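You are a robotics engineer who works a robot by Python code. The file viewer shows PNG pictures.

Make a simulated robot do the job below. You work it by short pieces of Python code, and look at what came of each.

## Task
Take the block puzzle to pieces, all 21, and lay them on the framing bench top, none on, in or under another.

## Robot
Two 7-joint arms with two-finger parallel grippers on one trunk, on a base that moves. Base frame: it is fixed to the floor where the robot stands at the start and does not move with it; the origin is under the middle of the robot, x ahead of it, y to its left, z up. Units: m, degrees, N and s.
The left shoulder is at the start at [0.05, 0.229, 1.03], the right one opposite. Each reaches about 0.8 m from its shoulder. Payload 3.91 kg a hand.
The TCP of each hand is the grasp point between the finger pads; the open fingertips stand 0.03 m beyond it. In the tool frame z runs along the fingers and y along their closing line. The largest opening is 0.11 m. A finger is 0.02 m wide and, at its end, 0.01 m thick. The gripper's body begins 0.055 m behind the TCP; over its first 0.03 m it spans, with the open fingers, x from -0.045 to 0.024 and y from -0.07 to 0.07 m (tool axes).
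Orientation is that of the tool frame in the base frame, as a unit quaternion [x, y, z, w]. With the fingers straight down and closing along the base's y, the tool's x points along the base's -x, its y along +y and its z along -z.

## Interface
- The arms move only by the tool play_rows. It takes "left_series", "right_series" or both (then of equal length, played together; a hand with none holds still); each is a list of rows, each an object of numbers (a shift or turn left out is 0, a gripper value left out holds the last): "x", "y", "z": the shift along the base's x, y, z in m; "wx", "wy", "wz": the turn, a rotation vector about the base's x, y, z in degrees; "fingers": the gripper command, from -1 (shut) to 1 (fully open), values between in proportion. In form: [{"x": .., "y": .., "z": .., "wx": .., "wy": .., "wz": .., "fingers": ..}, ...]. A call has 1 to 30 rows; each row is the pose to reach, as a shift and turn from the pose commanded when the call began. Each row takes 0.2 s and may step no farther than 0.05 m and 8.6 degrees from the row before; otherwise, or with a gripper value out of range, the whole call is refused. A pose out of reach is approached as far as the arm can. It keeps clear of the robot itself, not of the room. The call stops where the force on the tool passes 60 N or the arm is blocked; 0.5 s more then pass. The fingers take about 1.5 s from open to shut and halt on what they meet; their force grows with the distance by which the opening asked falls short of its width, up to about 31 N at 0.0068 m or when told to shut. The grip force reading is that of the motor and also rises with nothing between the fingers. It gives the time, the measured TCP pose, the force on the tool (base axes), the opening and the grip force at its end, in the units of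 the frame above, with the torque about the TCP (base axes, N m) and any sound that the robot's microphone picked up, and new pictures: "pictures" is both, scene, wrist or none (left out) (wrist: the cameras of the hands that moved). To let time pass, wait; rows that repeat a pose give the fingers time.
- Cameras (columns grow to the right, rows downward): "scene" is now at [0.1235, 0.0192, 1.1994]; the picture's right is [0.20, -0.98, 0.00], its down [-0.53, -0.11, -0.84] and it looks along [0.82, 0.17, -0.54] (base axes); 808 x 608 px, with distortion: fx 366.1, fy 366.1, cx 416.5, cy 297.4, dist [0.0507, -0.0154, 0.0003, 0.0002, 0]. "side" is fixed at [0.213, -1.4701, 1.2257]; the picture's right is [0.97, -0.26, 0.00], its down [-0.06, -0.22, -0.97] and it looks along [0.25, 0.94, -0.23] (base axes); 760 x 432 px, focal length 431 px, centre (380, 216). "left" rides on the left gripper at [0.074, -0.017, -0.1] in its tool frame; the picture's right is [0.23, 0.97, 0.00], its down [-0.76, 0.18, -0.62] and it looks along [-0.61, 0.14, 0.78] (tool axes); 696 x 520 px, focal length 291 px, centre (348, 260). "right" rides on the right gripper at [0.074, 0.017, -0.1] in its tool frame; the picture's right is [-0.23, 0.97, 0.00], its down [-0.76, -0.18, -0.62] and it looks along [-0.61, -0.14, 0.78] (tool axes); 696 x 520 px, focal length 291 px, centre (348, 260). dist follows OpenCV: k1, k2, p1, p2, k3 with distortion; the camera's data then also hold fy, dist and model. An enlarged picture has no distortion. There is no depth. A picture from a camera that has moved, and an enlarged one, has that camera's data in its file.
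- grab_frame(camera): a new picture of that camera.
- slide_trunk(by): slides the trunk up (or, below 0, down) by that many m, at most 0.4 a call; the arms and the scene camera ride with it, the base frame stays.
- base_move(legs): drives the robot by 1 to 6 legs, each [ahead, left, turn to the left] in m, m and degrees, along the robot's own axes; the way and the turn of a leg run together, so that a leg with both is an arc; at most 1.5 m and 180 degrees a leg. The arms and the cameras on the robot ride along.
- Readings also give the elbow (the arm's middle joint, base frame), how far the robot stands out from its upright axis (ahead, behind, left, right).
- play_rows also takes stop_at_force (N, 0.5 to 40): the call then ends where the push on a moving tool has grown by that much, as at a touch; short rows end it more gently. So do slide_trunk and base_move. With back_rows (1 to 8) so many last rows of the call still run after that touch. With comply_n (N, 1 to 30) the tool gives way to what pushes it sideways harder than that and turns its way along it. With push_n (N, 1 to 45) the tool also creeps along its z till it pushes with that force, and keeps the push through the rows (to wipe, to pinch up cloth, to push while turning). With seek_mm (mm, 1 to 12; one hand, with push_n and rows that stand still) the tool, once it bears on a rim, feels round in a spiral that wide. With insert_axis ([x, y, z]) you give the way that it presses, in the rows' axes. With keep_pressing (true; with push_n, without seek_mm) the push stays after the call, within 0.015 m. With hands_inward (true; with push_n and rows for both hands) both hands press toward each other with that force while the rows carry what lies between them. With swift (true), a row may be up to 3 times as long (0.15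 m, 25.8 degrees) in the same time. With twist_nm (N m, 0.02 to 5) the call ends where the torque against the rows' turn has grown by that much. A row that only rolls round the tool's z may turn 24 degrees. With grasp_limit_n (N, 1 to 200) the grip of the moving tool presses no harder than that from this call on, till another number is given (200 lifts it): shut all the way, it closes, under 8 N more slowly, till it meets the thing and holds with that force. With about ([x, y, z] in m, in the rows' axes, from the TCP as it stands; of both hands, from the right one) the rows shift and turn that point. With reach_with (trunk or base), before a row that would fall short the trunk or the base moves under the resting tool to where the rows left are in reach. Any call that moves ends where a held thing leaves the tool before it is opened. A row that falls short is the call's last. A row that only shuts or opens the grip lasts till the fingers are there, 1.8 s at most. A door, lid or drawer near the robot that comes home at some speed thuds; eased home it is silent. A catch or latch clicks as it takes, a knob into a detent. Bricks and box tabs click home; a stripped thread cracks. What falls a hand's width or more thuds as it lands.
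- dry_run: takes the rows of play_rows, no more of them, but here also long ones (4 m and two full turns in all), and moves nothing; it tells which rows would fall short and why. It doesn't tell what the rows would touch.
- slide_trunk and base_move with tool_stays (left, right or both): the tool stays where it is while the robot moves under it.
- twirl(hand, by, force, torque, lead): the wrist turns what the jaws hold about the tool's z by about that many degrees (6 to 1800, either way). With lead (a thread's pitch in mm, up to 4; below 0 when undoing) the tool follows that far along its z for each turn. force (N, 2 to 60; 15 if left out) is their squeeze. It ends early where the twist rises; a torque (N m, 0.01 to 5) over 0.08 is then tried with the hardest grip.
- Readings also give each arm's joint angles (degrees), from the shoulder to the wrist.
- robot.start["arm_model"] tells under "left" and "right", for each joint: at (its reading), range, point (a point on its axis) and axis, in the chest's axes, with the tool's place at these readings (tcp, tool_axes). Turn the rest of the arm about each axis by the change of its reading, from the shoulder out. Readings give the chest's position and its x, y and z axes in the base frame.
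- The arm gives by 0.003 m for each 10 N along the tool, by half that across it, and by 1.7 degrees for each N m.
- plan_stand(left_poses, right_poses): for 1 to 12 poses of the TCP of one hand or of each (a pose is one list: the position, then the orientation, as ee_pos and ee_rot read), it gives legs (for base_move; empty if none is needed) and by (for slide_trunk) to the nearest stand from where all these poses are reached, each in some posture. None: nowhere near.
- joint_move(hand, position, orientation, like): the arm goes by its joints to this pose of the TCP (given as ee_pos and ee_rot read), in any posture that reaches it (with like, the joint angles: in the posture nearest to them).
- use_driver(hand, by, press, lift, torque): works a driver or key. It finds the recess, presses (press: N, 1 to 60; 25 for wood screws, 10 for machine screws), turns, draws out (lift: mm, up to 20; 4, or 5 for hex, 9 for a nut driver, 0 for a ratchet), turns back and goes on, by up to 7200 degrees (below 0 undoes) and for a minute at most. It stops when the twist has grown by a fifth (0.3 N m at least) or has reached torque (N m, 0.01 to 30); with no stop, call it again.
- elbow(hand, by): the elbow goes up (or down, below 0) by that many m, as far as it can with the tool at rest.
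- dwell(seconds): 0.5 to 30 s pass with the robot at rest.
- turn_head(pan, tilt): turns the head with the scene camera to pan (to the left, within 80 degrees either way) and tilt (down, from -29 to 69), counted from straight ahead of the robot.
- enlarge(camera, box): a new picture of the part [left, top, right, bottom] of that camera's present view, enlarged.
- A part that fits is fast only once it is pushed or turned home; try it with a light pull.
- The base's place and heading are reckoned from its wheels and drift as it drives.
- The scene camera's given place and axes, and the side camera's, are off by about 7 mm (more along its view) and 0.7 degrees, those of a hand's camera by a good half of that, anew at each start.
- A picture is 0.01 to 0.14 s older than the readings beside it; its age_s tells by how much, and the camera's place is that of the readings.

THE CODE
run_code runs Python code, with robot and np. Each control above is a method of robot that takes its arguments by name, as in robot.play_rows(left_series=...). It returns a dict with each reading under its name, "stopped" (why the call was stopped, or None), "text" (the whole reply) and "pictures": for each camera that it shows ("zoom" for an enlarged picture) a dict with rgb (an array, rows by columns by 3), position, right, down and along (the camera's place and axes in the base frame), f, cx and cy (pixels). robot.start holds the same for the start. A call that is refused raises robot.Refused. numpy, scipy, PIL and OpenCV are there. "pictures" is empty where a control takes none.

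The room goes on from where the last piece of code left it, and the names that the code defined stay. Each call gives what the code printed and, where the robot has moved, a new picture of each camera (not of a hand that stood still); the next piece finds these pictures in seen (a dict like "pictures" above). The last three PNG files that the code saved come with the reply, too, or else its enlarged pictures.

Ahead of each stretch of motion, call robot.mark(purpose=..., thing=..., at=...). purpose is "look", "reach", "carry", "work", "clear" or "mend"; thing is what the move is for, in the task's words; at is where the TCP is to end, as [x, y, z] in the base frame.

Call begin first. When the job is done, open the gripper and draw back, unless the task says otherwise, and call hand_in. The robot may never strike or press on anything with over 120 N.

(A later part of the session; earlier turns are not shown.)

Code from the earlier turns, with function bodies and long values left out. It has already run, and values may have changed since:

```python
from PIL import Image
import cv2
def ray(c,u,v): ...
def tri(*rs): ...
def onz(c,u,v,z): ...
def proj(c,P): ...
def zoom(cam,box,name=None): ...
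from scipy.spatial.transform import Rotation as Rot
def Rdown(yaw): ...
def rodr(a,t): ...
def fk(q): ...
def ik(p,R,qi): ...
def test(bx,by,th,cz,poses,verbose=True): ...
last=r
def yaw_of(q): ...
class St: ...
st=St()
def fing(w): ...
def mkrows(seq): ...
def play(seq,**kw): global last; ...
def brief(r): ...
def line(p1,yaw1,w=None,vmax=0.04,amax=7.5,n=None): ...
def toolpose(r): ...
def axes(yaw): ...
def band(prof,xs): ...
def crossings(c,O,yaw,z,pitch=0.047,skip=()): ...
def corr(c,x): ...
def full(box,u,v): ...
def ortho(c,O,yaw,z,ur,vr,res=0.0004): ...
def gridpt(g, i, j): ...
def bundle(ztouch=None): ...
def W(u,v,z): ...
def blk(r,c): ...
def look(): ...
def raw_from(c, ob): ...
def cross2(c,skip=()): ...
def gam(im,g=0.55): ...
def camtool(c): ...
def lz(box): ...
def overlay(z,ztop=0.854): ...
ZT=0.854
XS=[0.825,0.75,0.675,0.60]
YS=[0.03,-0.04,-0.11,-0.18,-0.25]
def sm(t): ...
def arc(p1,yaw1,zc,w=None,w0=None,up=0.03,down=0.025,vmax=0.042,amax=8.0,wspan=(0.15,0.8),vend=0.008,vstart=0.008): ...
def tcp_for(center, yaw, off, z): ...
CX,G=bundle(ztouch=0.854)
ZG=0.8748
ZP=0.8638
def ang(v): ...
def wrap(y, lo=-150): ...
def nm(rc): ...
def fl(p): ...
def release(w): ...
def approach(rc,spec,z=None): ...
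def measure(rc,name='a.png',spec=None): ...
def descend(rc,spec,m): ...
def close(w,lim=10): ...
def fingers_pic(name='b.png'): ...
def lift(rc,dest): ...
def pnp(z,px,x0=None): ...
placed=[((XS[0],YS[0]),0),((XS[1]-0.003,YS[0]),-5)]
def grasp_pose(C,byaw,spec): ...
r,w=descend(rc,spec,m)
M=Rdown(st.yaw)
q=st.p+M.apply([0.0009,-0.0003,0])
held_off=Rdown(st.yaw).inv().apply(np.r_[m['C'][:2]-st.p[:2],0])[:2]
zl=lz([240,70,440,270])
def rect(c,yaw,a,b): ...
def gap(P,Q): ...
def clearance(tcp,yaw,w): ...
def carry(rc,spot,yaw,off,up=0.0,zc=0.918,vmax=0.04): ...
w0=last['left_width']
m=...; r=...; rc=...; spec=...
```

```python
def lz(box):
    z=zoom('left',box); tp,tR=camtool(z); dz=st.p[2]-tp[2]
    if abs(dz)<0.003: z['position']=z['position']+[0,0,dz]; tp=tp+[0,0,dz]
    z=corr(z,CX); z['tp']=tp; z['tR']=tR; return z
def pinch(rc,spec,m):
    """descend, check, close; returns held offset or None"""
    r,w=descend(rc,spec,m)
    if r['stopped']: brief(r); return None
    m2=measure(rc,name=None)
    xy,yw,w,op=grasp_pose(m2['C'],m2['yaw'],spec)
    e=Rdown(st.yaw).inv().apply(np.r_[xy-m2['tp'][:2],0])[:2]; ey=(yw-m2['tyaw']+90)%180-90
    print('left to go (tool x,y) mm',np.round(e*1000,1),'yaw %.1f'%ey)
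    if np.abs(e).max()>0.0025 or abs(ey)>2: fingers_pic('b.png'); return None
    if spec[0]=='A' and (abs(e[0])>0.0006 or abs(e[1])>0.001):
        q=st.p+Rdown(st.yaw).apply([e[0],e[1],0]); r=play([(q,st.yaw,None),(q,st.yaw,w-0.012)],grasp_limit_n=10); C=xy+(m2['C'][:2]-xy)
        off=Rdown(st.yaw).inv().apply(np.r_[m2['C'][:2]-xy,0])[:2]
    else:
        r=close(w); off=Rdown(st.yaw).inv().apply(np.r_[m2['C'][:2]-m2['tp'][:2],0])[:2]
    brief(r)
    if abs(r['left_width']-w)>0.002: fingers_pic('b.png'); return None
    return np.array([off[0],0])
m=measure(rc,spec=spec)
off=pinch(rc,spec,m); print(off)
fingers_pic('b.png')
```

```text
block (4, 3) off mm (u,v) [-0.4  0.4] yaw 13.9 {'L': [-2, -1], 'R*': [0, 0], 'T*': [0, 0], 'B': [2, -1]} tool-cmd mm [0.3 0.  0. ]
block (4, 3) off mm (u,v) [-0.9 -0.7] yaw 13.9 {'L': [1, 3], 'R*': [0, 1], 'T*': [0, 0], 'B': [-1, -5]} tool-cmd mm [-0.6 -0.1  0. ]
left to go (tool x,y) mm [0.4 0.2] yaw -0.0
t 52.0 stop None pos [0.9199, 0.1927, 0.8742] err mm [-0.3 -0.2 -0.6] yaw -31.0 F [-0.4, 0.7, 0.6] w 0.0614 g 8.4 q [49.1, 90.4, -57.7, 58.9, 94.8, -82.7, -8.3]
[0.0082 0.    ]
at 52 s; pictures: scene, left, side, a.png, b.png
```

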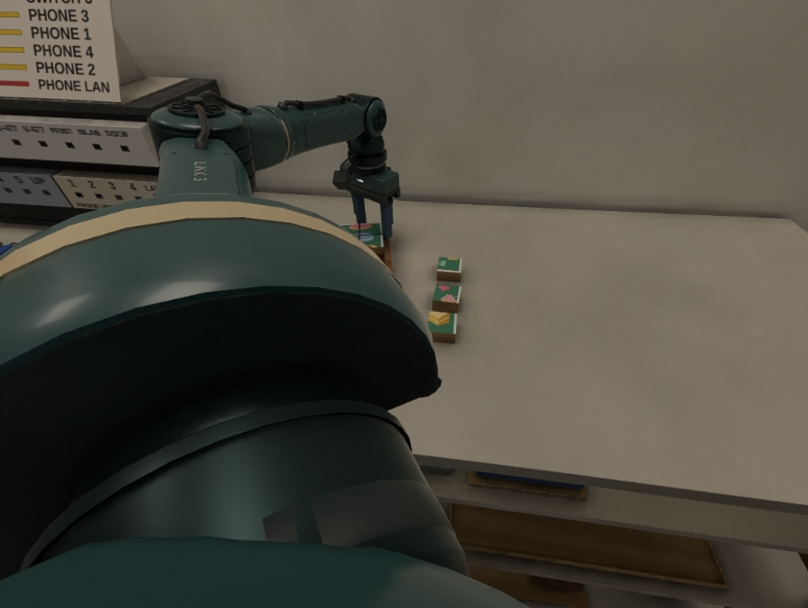

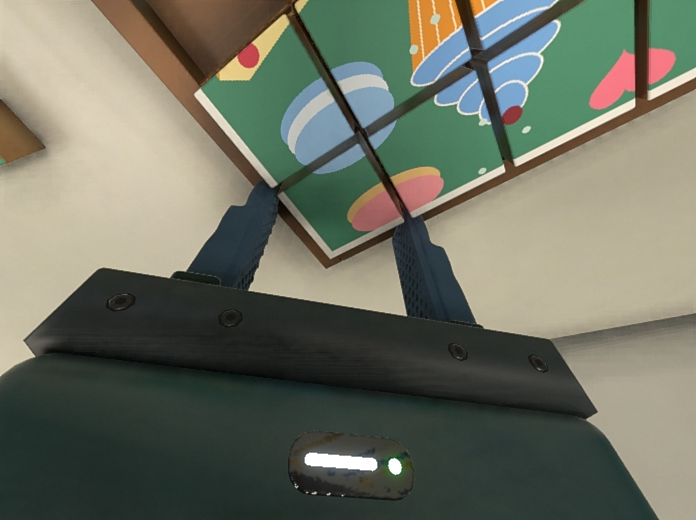

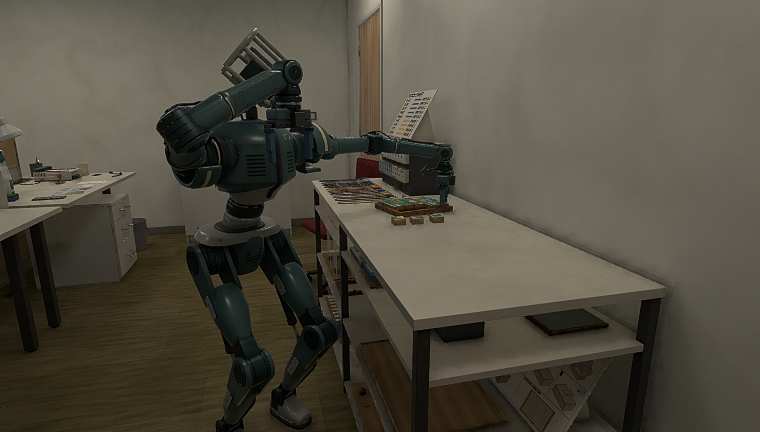

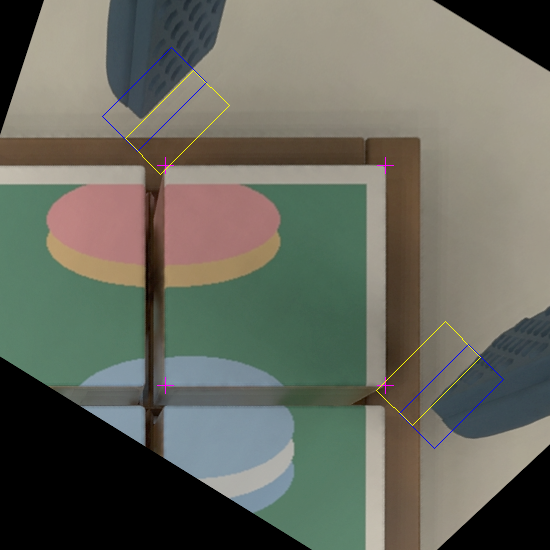

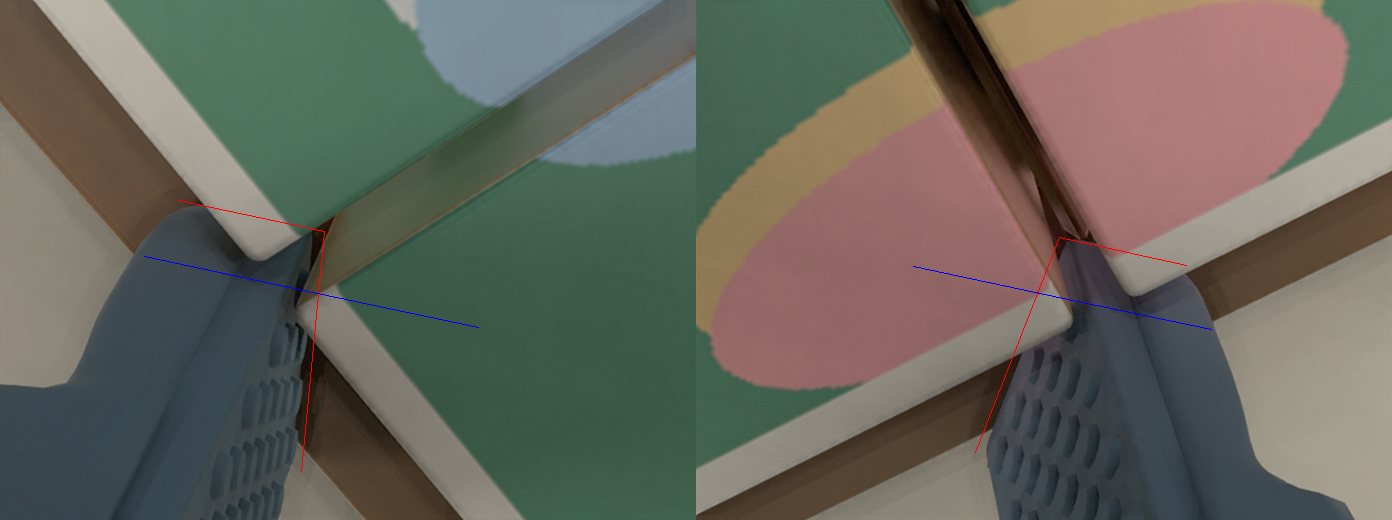

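```python
_gp=grasp_pose
def grasp_pose(C,byaw,spec):
    xy,yw,w,op=_gp(C,byaw,spec)
    if spec[0]=='A':
        U,V=axes(byaw); n=-(spec[1]*U+spec[2]*V)[:2]/np.sqrt(2); xy=xy+n*0.0003
    return xy,yw,w,op
def put(rc,spot,yaw,off):
    w0=last['left_width']
    r=carry(rc,spot,yaw,off,up=0.028,zc=0.925); brief(r)
    assert r['stopped'] is None and abs(r['left_width']-w0)<0.002 and r['left_gripper_force']>4
    placed.append((spot,0)); release(w0+0.008)
def plain(rc,spec):
    xy,yw,w,op=grasp_pose(W(*blk(*rc),ZT),G[3],spec)
    robot.mark(purpose="reach",thing=nm(rc),at=fl(np.r_[xy,ZG+0.0007]))
    r=play(arc(np.r_[xy,ZG+0.0007],yw,0.915,w=op,up=0.022,down=0.018,vend=0.004)); brief(r)
    assert r['stopped'] is None and abs(r['left_wrist_force'][2])<4
    r=close(w); brief(r)
    assert abs(r['left_width']-w)<0.002
put(rc,(XS[0],YS[1]),-45,off)
rc=(3,3); plain(rc,('P','v'))
put(rc,(XS[1],YS[1]),-90,(0,0))
spec=('A',1,-1); rc=(0,2)
r=approach(rc,spec); brief(r)
m=measure(rc,spec=spec)
```

```text
carry rows 13 finger clearance 17 mm
t 54.9 stop None pos [0.8304, -0.0446, 0.8627] err mm [-0.4  1.2 -1.4] yaw -44.8 F [0.7, 0.6, -0.4] w 0.0612 g 8.3 q [53.4, 70.2, -50.0, 81.1, 77.9, -93.1, 15.9]
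t 58.3 stop None pos [0.8672, 0.1853, 0.8759] err mm [0.  0.3 0.4] yaw -75.8 F [0.3, 0.2, 0.6] w 0.0584 g 0.0 q [47.9, 101.2, -64.6, 78.5, 101.1, -75.9, -43.8]
t 59.6 stop None pos [0.867, 0.1853, 0.8758] err mm [-0.2  0.3  0.3] yaw -75.8 F [0.4, -0.1, 0.4] w 0.0437 g 8.3 q [47.9, 101.2, -64.6, 78.5, 101.1, -75.9, -43.8]
carry rows 13 finger clearance 17 mm
t 62.5 stop None pos [0.7508, -0.0399, 0.8638] err mm [ 0.8  0.1 -0.3] yaw -90.0 F [0.4, 0.0, -0.1] w 0.0437 g 7.7 q [47.6, 78.3, -50.1, 102.3, 82.3, -90.0, -14.5]
t 65.7 stop None pos [0.7123, 0.1906, 0.8927] err mm [-0.6  0.3 -1.3] yaw -120.9 F [0.1, -0.8, 0.2] w 0.0747 g 0.1 q [53.3, 125.5, -75.8, 118.7, 101.0, -65.8, -73.0]
block (0, 2) off mm (u,v) [-0.6  0.9] yaw 14.2 {'L': [1, 2], 'R*': [0, 0], 'T': [-1, -1], 'B*': [0, 0]} tool-cmd mm [1.2 0.3 0. ]
at 66 s; pictures: scene, left, side, a.png
```

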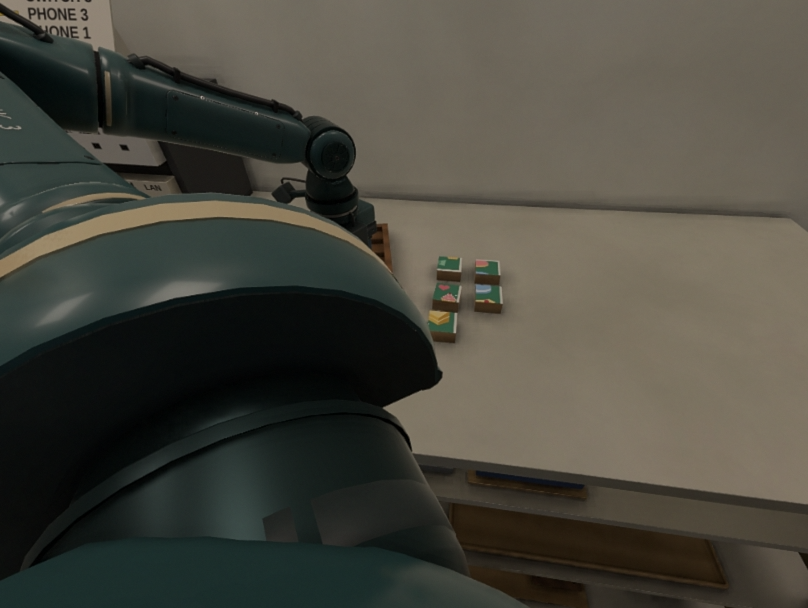

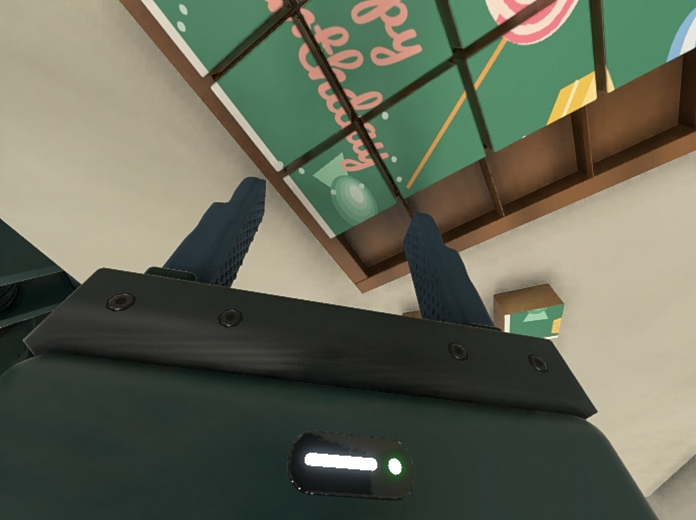

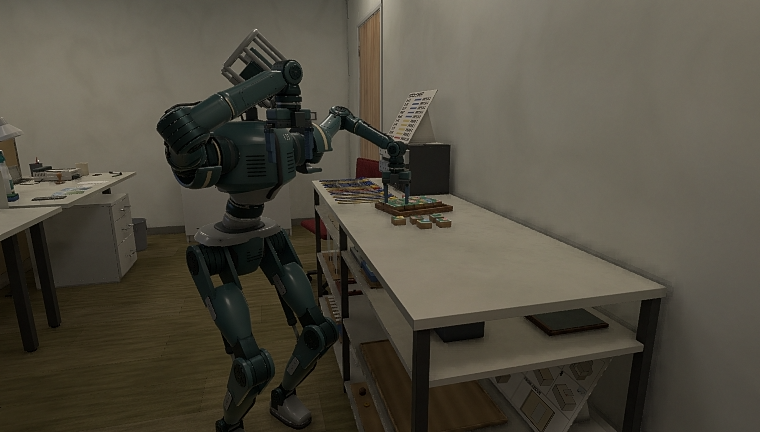

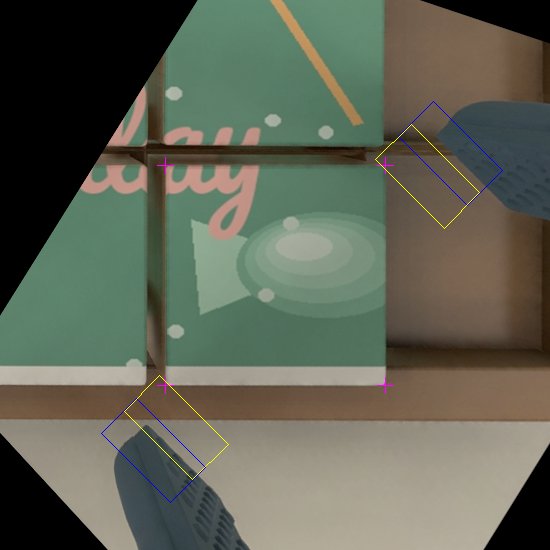

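```python
off=pinch(rc,spec,m); print(off); assert off is not None
fingers_pic('b.png')
put(rc,(XS[3],YS[0]),-135,off)
spec=('A',-1,-1); rc=(0,0)
r=approach(rc,spec); brief(r)
m=measure(rc,spec=spec)
```

```text
block (0, 2) off mm (u,v) [-1.5  0.4] yaw 14.5 {'L': [1, -1], 'R*': [-3, 0], 'T': [-1, 0], 'B*': [0, 0]} tool-cmd mm [0.5 1.3 0. ]
left to go (tool x,y) mm [-0.2  0.1] yaw 0.4
t 68.4 stop None pos [0.7135, 0.1912, 0.875] err mm [1.  0.4 0.2] yaw -120.8 F [-0.2, -0.7, 0.5] w 0.0613 g 8.0 q [52.5, 124.0, -78.7, 118.4, 99.1, -62.6, -72.3]
[0.0073 0.    ]
carry rows 12 finger clearance 20 mm
t 71.3 stop None pos [0.5942, 0.0257, 0.8629] err mm [-0.7  0.8 -1.2] yaw -135.1 F [-0.7, 0.1, 0.1] w 0.0613 g 8.0 q [41.7, 98.9, -56.9, 140.1, 82.9, -75.4, -36.5]
t 75.7 stop None pos [0.6875, 0.2936, 0.8936] err mm [ 0.2  0.4 -0.4] yaw -31.0 F [0.8, 0.2, 0.6] w 0.0745 g 0.0 q [52.2, 139.5, -87.5, 116.4, 107.7, -57.7, -4.1]
block (0, 0) off mm (u,v) [-0.6  0.1] yaw 13.7 {'L': [-1, -2], 'R*': [0, -1], 'T*': [0, 0], 'B': [1, 1]} tool-cmd mm [-0.8  0.3  0. ]
at 76 s; pictures: scene, left, side, b.png, a.png
```

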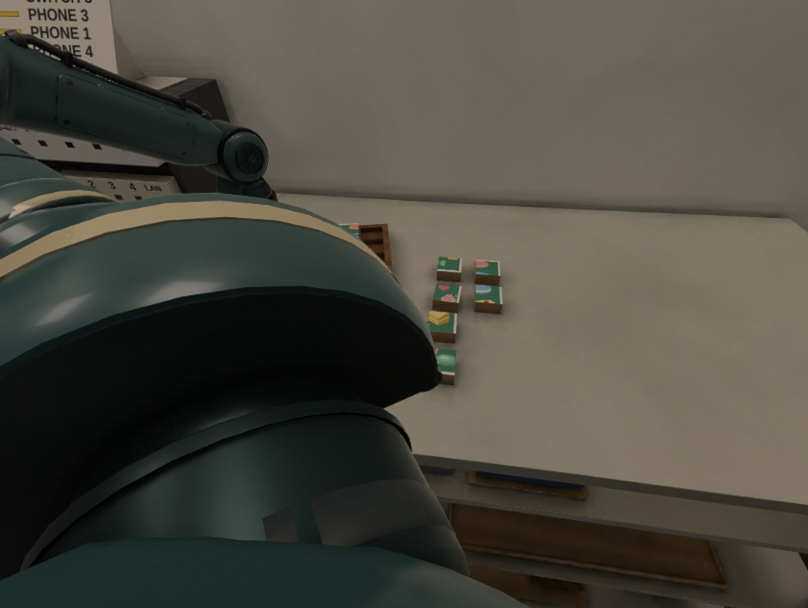

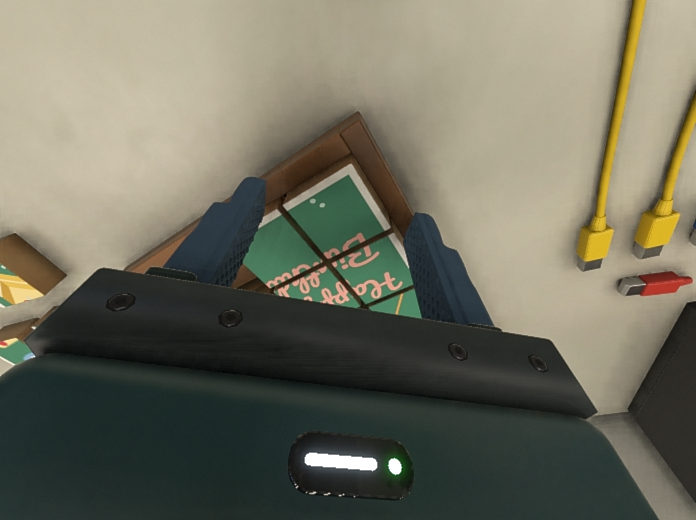

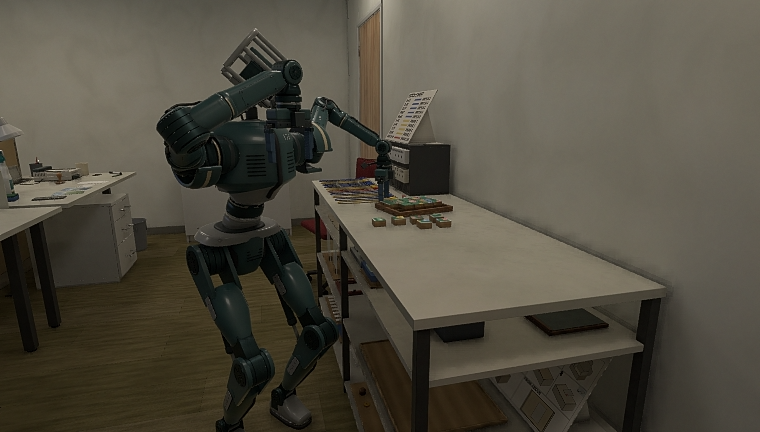

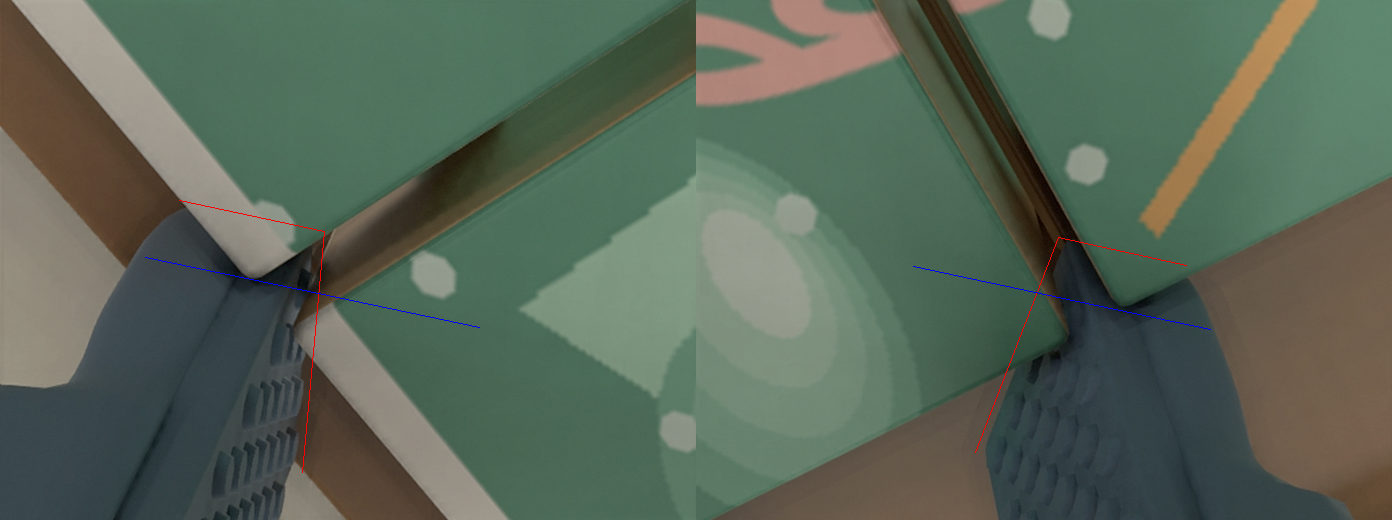

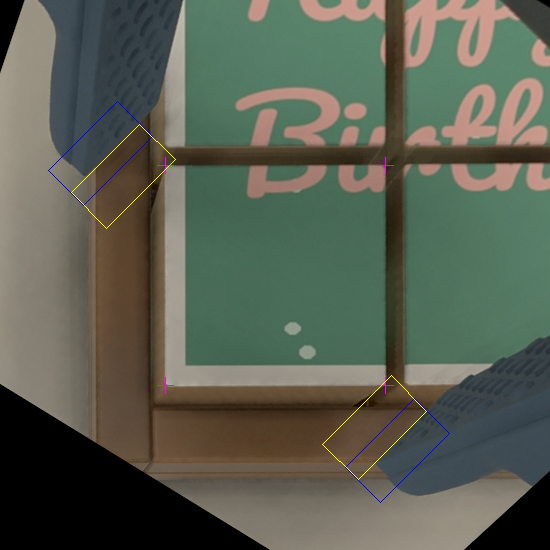

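```python
def grasp_pose(C,byaw,spec):
    xy,yw,w,op=_gp(C,byaw,spec)
    if spec[0]=='A' and spec[1]>0:
        U,V=axes(byaw); n=-(spec[1]*U+spec[2]*V)[:2]/np.sqrt(2); xy=xy+n*0.00015
    return xy,yw,w,op
def overlay(z,ztop=0.854,xs=(0.0097,-0.010)):
    tp,tR=z['tp'],z['tR']; w=last['left_width']; im=gam(z['rgb'],0.7).copy()
    for sy in (-1,1):
        c=[[0.0097,sy*(w/2+0.01),0.03],[0.0097,sy*w/2,0.03],[-0.01,sy*w/2,0.03],[-0.01,sy*w/2,0.01]]
        cv2.polylines(im,[proj(z,tp+np.array(c)@tR.T).round().astype(np.int32)],False,(255,0,0),1)
        e=tR[:,2]; t=0.03-( (tp+0.03*e)[2]-ztop)/e[2]
        for x in xs:
            c=[[x,sy*(w/2),t],[x,sy*(w/2-0.012),t]]
            cv2.polylines(im,[proj(z,tp+np.array(c)@tR.T).round().astype(np.int32)],False,(0,0,255),1)
    return im
def fingers_pic(name='b.png',far=False):
    dy=25 if far else 0
    zl=lz([235,150+dy,335,225+dy]); zr=lz([350,175+dy,450,250+dy])
    Image.fromarray(np.hstack([overlay(zl),overlay(zr)])).save(name)
r,w=descend(rc,spec,m); brief(r)
m2=measure(rc,spec=spec)
xy,yw,w,op=grasp_pose(m2['C'],m2['yaw'],spec)
print(Rdown(st.yaw).inv().apply(np.r_[xy-m2['tp'][:2],0])*1000,yw-m2['tyaw'])
fingers_pic(far=True)
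```

```text
t 77.0 stop None pos [0.688, 0.2922, 0.8738] err mm [ 0.1 -1.5 -1. ] yaw -31.4 F [0.2, -0.3, -0.6] w 0.0745 g 0.1 q [52.4, 137.3, -90.5, 115.8, 105.7, -54.7, -3.7]
block (0, 0) off mm (u,v) [-0.6 -0. ] yaw 13.7 {'L': [-2, -2], 'R*': [1, 0], 'T*': [0, 0], 'B': [1, 1]} tool-cmd mm [-0.7  0.1  0. ]
[0.265  0.0965 0.    ] 0.2684605792971162
at 77 s; pictures: scene, left, side, a.png, b.png
```

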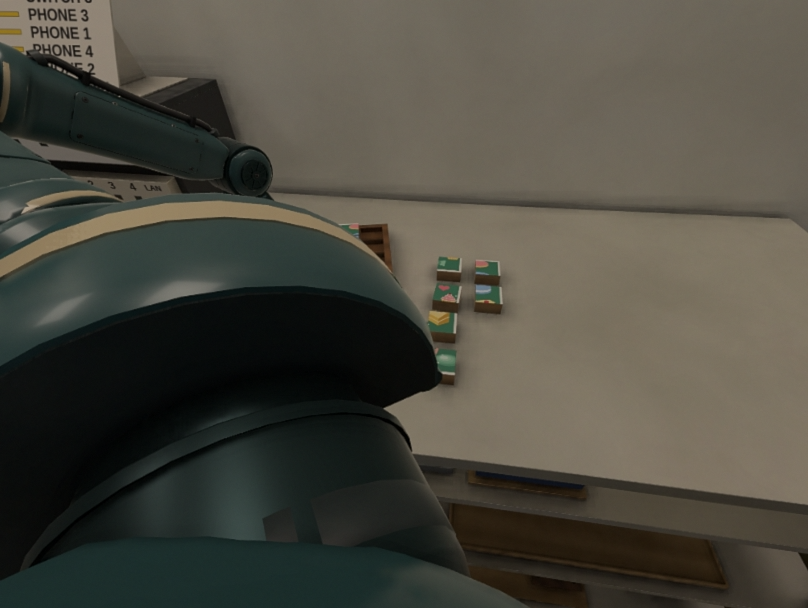

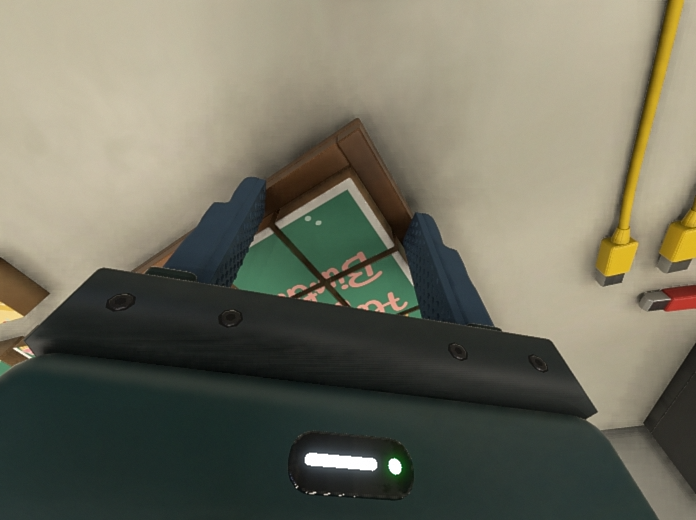

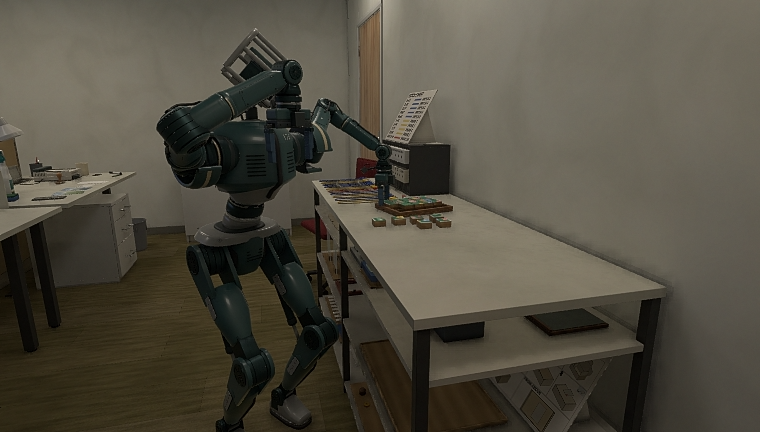

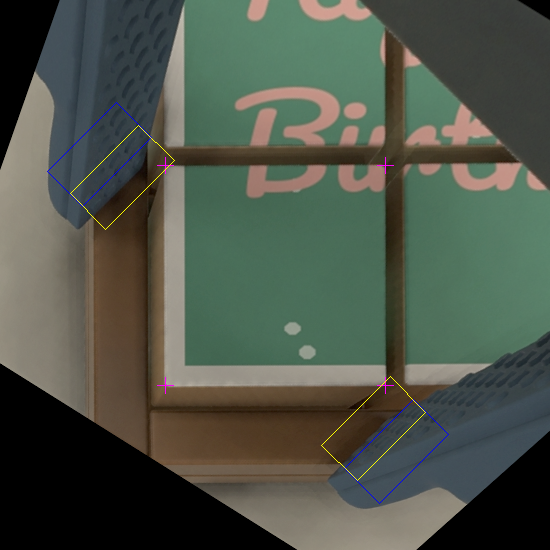

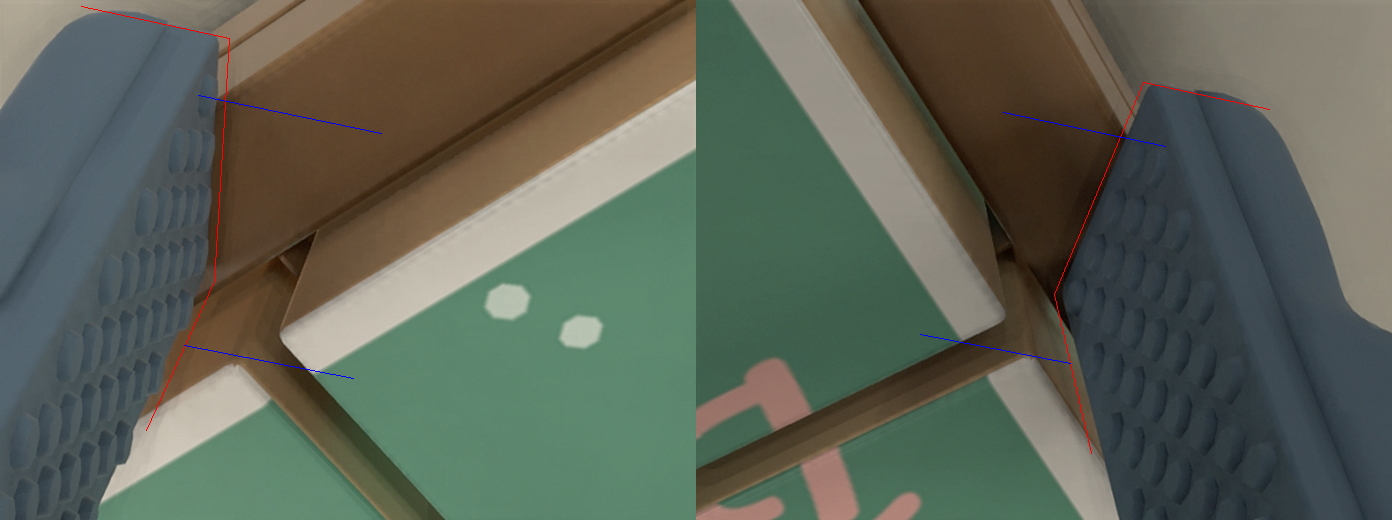

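```python
def pick_spot(yaw,off):
    taken=[np.array(c) for c,_ in placed]
    best=None
    for y in YS:
        for x in XS:
            if min(np.linalg.norm(t-[x,y]) for t in taken)<0.03: continue
            cl=clearance(tcp_for((x,y),yaw,off,ZP),yaw,last['left_width']+0.008)
            if cl>=0.008: return (x,y)
            if best is None or cl>best[0]: best=(cl,(x,y))
    return best[1]
r=close(w); brief(r); assert abs(r['left_width']-w)<0.0015
fingers_pic('b.png',far=True)
off=np.array([-0.0075,0]); sp=pick_spot(-45,off); print(sp)
put(rc,sp,-45,off)
rc=(0,1); plain(rc,('P','u')); sp=pick_spot(0,(0,0)); print(sp)
put(rc,sp,0,(0,0))
spec=('A',-1,-1); rc=(1,0)
r=approach(rc,spec); brief(r)
m=measure(rc,spec=spec)
```

```text
t 78.7 stop None pos [0.6885, 0.2945, 0.8757] err mm [0.6 0.8 0.9] yaw -31.1 F [-0.2, 2.3, 2.3] w 0.0616 g 9.1 q [52.3, 137.3, -90.5, 115.6, 106.0, -55.0, -3.7]
(0.675, -0.11)
carry rows 17 finger clearance 27 mm
t 82.3 stop None pos [0.6687, -0.1049, 0.8636] err mm [-1.  -0.2 -0.5] yaw -44.7 F [-0.6, -0.9, -0.3] w 0.0612 g 8.5 q [43.3, 63.8, -41.7, 111.4, 74.1, -101.0, 47.4]
t 86.4 stop None pos [0.7051, 0.2425, 0.8753] err mm [-0.2 -0.6 -0.2] yaw 13.8 F [-0.2, -0.2, -0.2] w 0.0596 g 0.1 q [43.3, 131.7, -81.2, 116.8, 107.7, -52.8, 49.7]
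t 88.0 stop None pos [0.705, 0.2427, 0.8752] err mm [-0.3 -0.4 -0.3] yaw 13.9 F [-1.0, 0.2, 0.0] w 0.0435 g 8.8 q [43.3, 131.7, -81.2, 116.8, 107.6, -52.8, 49.7]
(0.675, -0.04)
carry rows 14 finger clearance 12 mm
t 91.2 stop None pos [0.6751, -0.0388, 0.8632] err mm [ 0.1  1.2 -0.9] yaw 0.2 F [0.8, -0.3, -1.0] w 0.0434 g 8.8 q [24.2, 76.5, -26.6, 118.7, 78.4, -94.3, 88.6]
t 95.0 stop None pos [0.7339, 0.3057, 0.8936] err mm [ 0.5  0.8 -0.4] yaw -30.9 F [-1.0, -0.7, -0.4] w 0.0744 g 0.1 q [47.8, 133.2, -84.8, 105.1, 113.4, -58.4, -10.1]
block (1, 0) off mm (u,v) [-1.6  0.5] yaw 14.0 {'L': [-1, -1], 'R*': [0, 0], 'T*': [0, 0], 'B': [3, 2]} tool-cmd mm [-1.2  1.5  0. ]
at 95 s; pictures: scene, left, side, b.png, a.png
```

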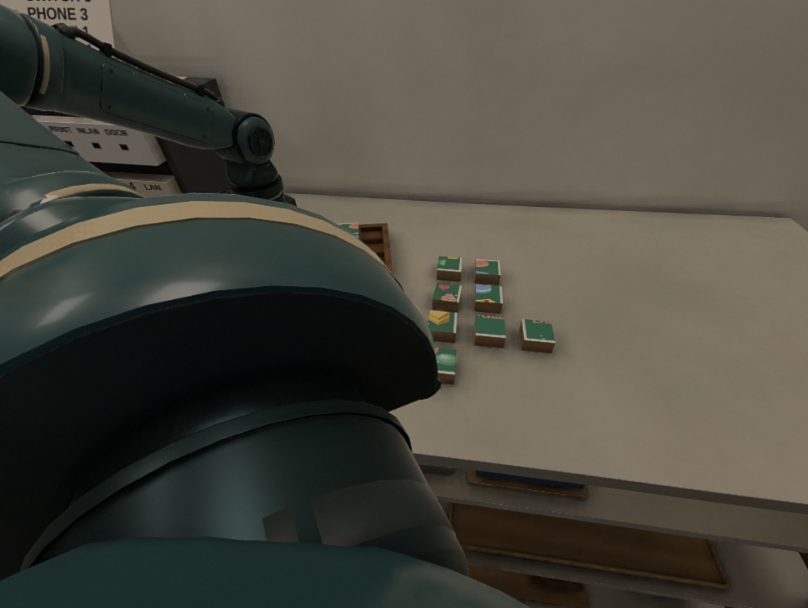

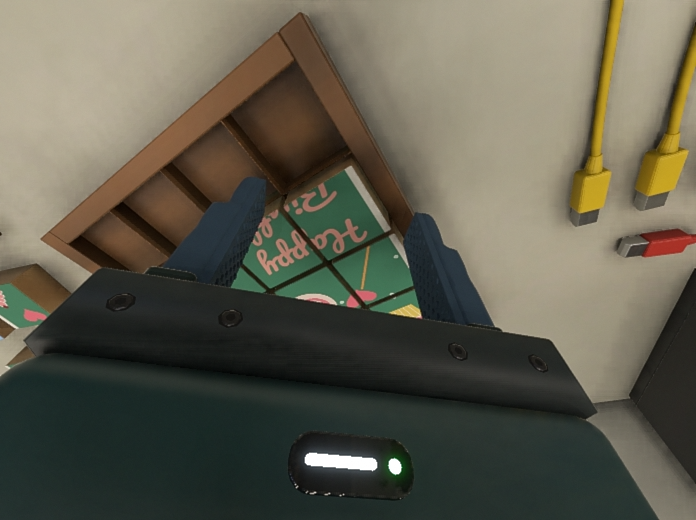

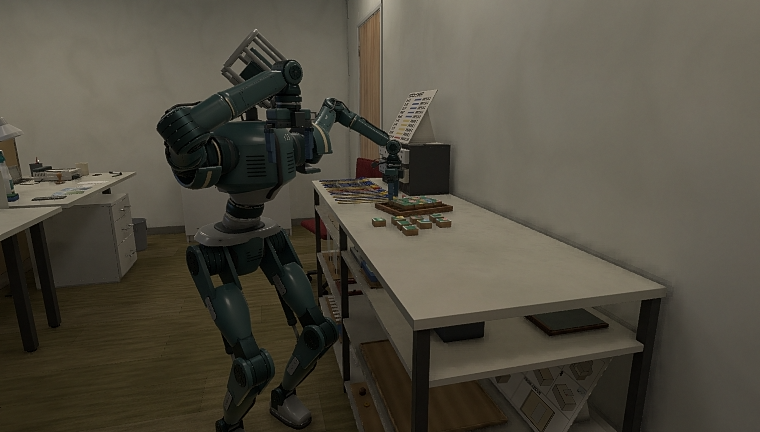

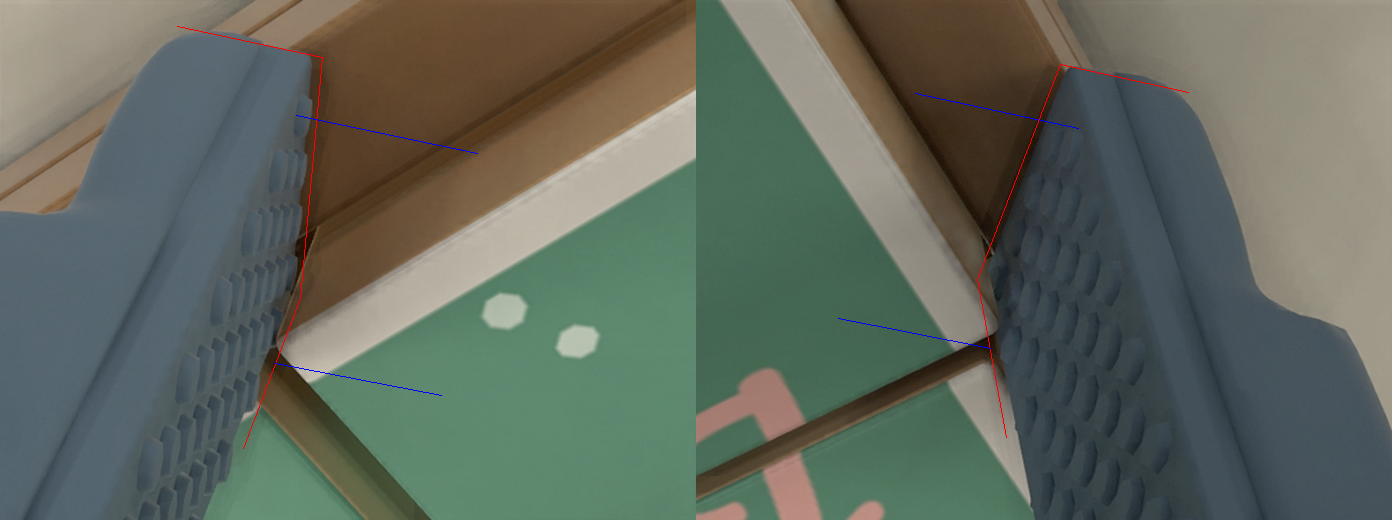

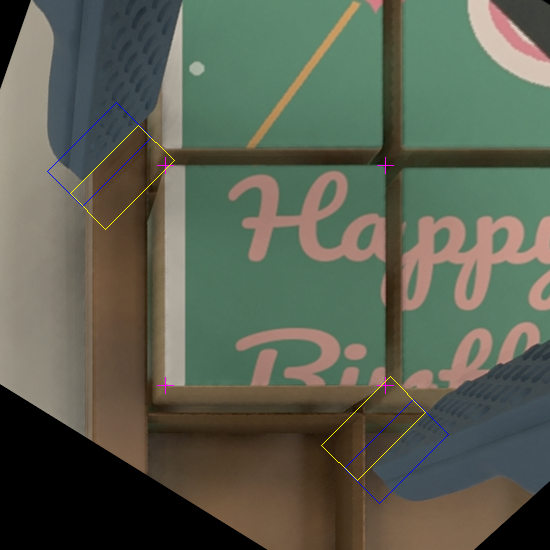

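```python
ZG=0.8752; ZP=0.8642
off=pinch(rc,spec,m); print(off); assert off is not None
fingers_pic('b.png',far=True)
sp=pick_spot(-45,off); print(sp)
put(rc,sp,-45,off)
spec=('A',1,-1); rc=(1,2)
r=approach(rc,spec); brief(r)
m=measure(rc,spec=spec)
```

```text
block (1, 0) off mm (u,v) [0.6 1.6] yaw 14.0 {'L': [-2, -2], 'R*': [0, 0], 'T*': [0, -1], 'B': [4, 3]} tool-cmd mm [0.3 0.5 0. ]
left to go (tool x,y) mm [-0.5 -0.6] yaw -0.0
t 97.9 stop None pos [0.7347, 0.3048, 0.8745] err mm [ 0.  -0.2 -0.7] yaw -31.0 F [-0.9, 1.0, 0.1] w 0.0613 g 8.7 q [47.9, 131.3, -87.1, 104.7, 112.1, -55.7, -9.4]
[-0.0083  0.    ]
(0.6, -0.11)
carry rows 18 finger clearance 20 mm
t 101.9 stop None pos [0.5945, -0.1041, 0.864] err mm [ 0.4  0.  -0.5] yaw -44.9 F [0.1, 0.6, -0.8] w 0.0613 g 8.6 q [44.9, 62.9, -47.7, 124.3, 74.8, -100.8, 62.0]
t 105.8 stop None pos [0.7583, 0.2033, 0.8944] err mm [-0.8  1.6  0.4] yaw -120.8 F [-0.5, -0.1, -0.5] w 0.0743 g 0.1 q [47.9, 121.2, -72.1, 107.5, 105.2, -66.1, -80.0]
block (1, 2) off mm (u,v) [-2.2 -1.7] yaw 13.7 {'L': [1, 3], 'R*': [0, 0], 'T': [1, 1], 'B*': [-1, 0]} tool-cmd mm [-2.   0.7  0. ]
at 106 s; pictures: scene, left, side, b.png, a.png
```

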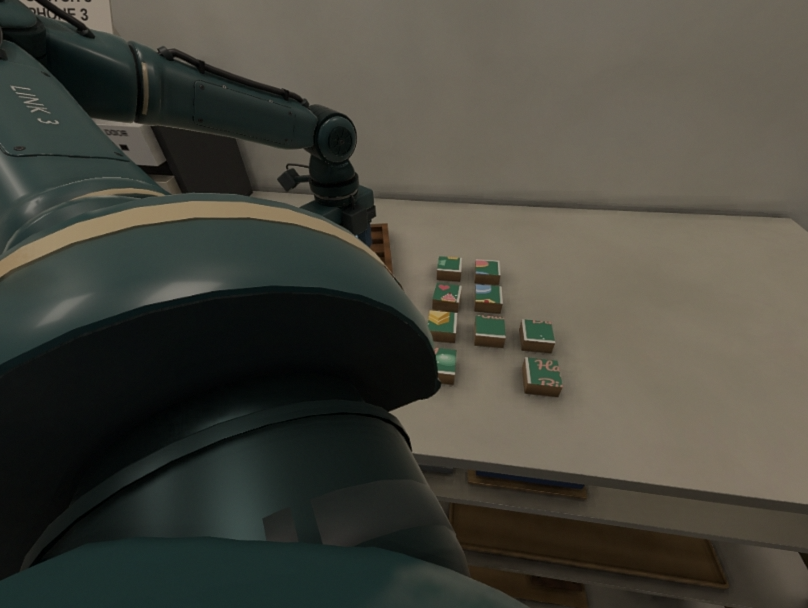

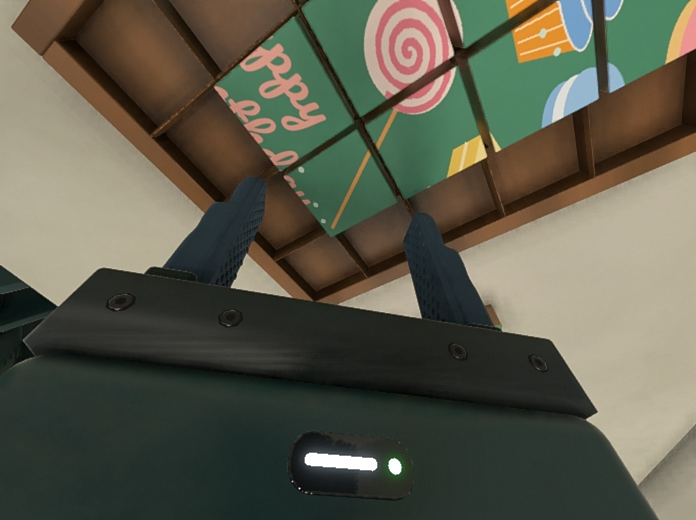

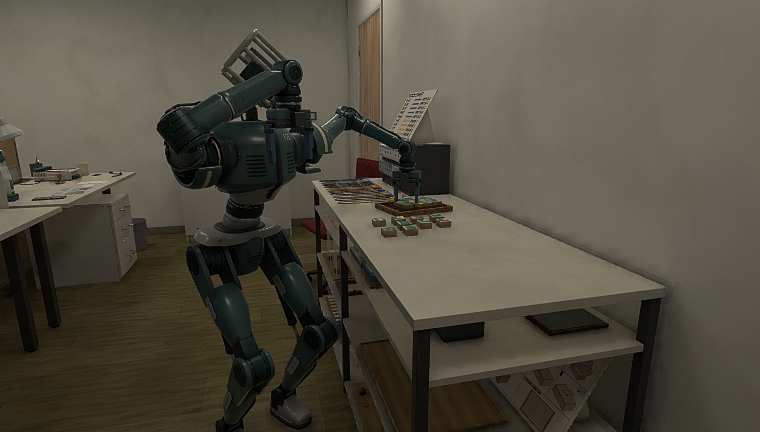

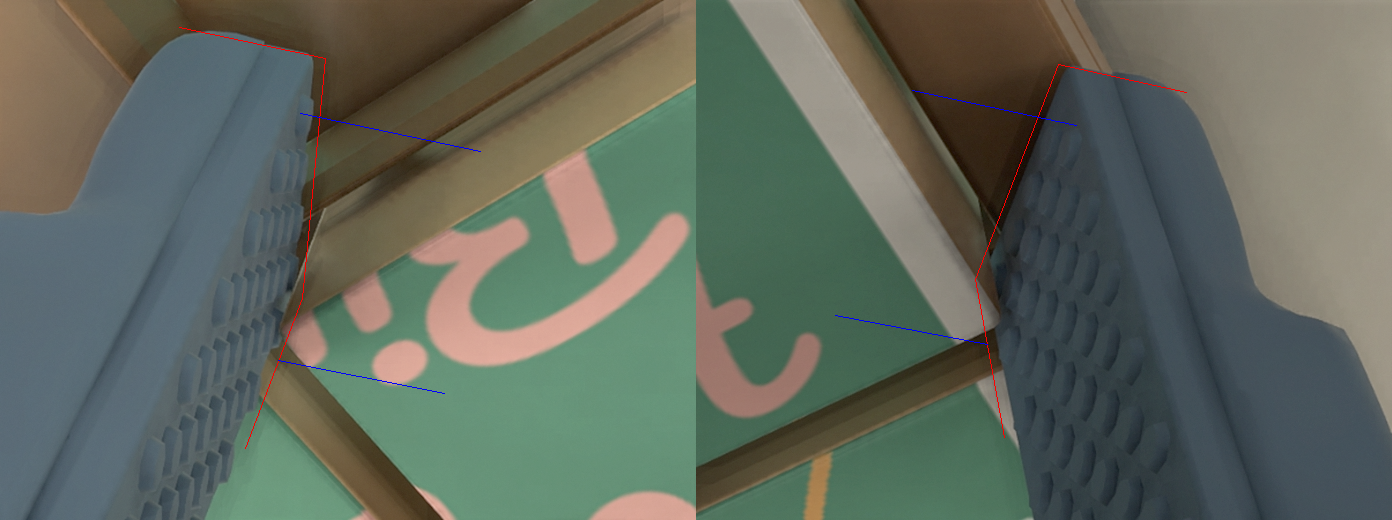

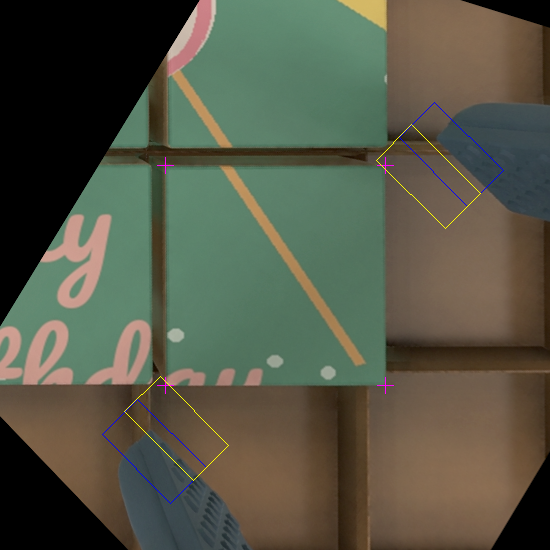

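```python
def lz(box):
    z=zoom('left',box); tp,tR=camtool(z); d=st.p-tp
    if np.abs(d).max()<0.004: z['position']=z['position']+d; tp=tp+d
    z=corr(z,CX); z['tp']=tp; z['tR']=tR; return z
m=measure(rc,spec=spec)
off=pinch(rc,spec,m); print(off); assert off is not None
fingers_pic('b.png')
sp=pick_spot(-135,off); print(sp)
put(rc,sp,-135,off)
rc=(1,1); plain(rc,('P','u',-200)); sp=pick_spot(-90,(0,0)); print(sp)
put(rc,sp,-90,(0,0))
spec=('A',1,-1); rc=(2,2)
r=approach(rc,spec); brief(r)
m=measure(rc,spec=spec)
```

```text
block (1, 2) off mm (u,v) [-1.1  0. ] yaw 13.7 {'L': [1, 3], 'R*': [0, 0], 'T': [2, 1], 'B*': [0, 0]} tool-cmd mm [0. 0. 0.]
block (1, 2) off mm (u,v) [-1.5  0.2] yaw 14.3 {'L': [5, 5], 'R*': [-1, 1], 'T': [2, 2], 'B*': [-1, 1]} tool-cmd mm [0. 0. 0.]
left to go (tool x,y) mm [ 0.4 -0.2] yaw 0.6
t 108.4 stop None pos [0.758, 0.2027, 0.8739] err mm [-0.9 -0.1 -1.3] yaw -121.2 F [0.3, -0.1, 0.3] w 0.0614 g 8.8 q [47.4, 119.8, -74.7, 107.1, 104.0, -63.1, -80.2]
[0.008 0.   ]
(0.825, -0.11)
carry rows 15 finger clearance 16 mm
t 111.8 stop None pos [0.8193, -0.1152, 0.8638] err mm [-0.   0.5 -0.7] yaw -135.1 F [0.3, 0.0, -0.7] w 0.0614 g 8.4 q [57.3, 57.7, -47.3, 75.5, 69.9, -98.9, -70.9]
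t 115.8 stop None pos [0.7507, 0.2545, 0.8759] err mm [-0.9 -0.1  0. ] yaw -166.4 F [0.2, 0.8, 0.4] w 0.0578 g 0.0 q [48.5, 125.8, -80.9, 105.7, 107.7, -59.9, -134.8]
t 117.1 stop None pos [0.7506, 0.2545, 0.8759] err mm [-1.  -0.1  0. ] yaw -166.4 F [-1.3, 0.4, 0.4] w 0.0436 g 8.2 q [48.5, 125.8, -80.9, 105.7, 107.7, -59.9, -134.8]
(0.6, -0.04)
carry rows 16 finger clearance 17 mm
t 120.9 stop None pos [0.6005, -0.04, 0.8649] err mm [0.5 0.  0.4] yaw -89.8 F [-0.3, -0.1, -0.3] w 0.0436 g 8.2 q [22.2, 74.5, -26.5, 132.4, 77.0, -97.2, 12.5]
t 124.5 stop None pos [0.8052, 0.2126, 0.8935] err mm [-0.2 -0.6 -0.5] yaw -121.1 F [-0.9, -1.0, 0.0] w 0.0747 g 0.2 q [36.9, 117.2, -65.8, 95.3, 111.3, -64.3, -88.5]
block (2, 2) off mm (u,v) [-0.2 -0.5] yaw 14.1 {'L': [-3, -4], 'R*': [-1, 0], 'T': [0, -2], 'B*': [0, 0]} tool-cmd mm [0. 0. 0.]
at 124 s; pictures: scene, left, side, b.png, a.png
```

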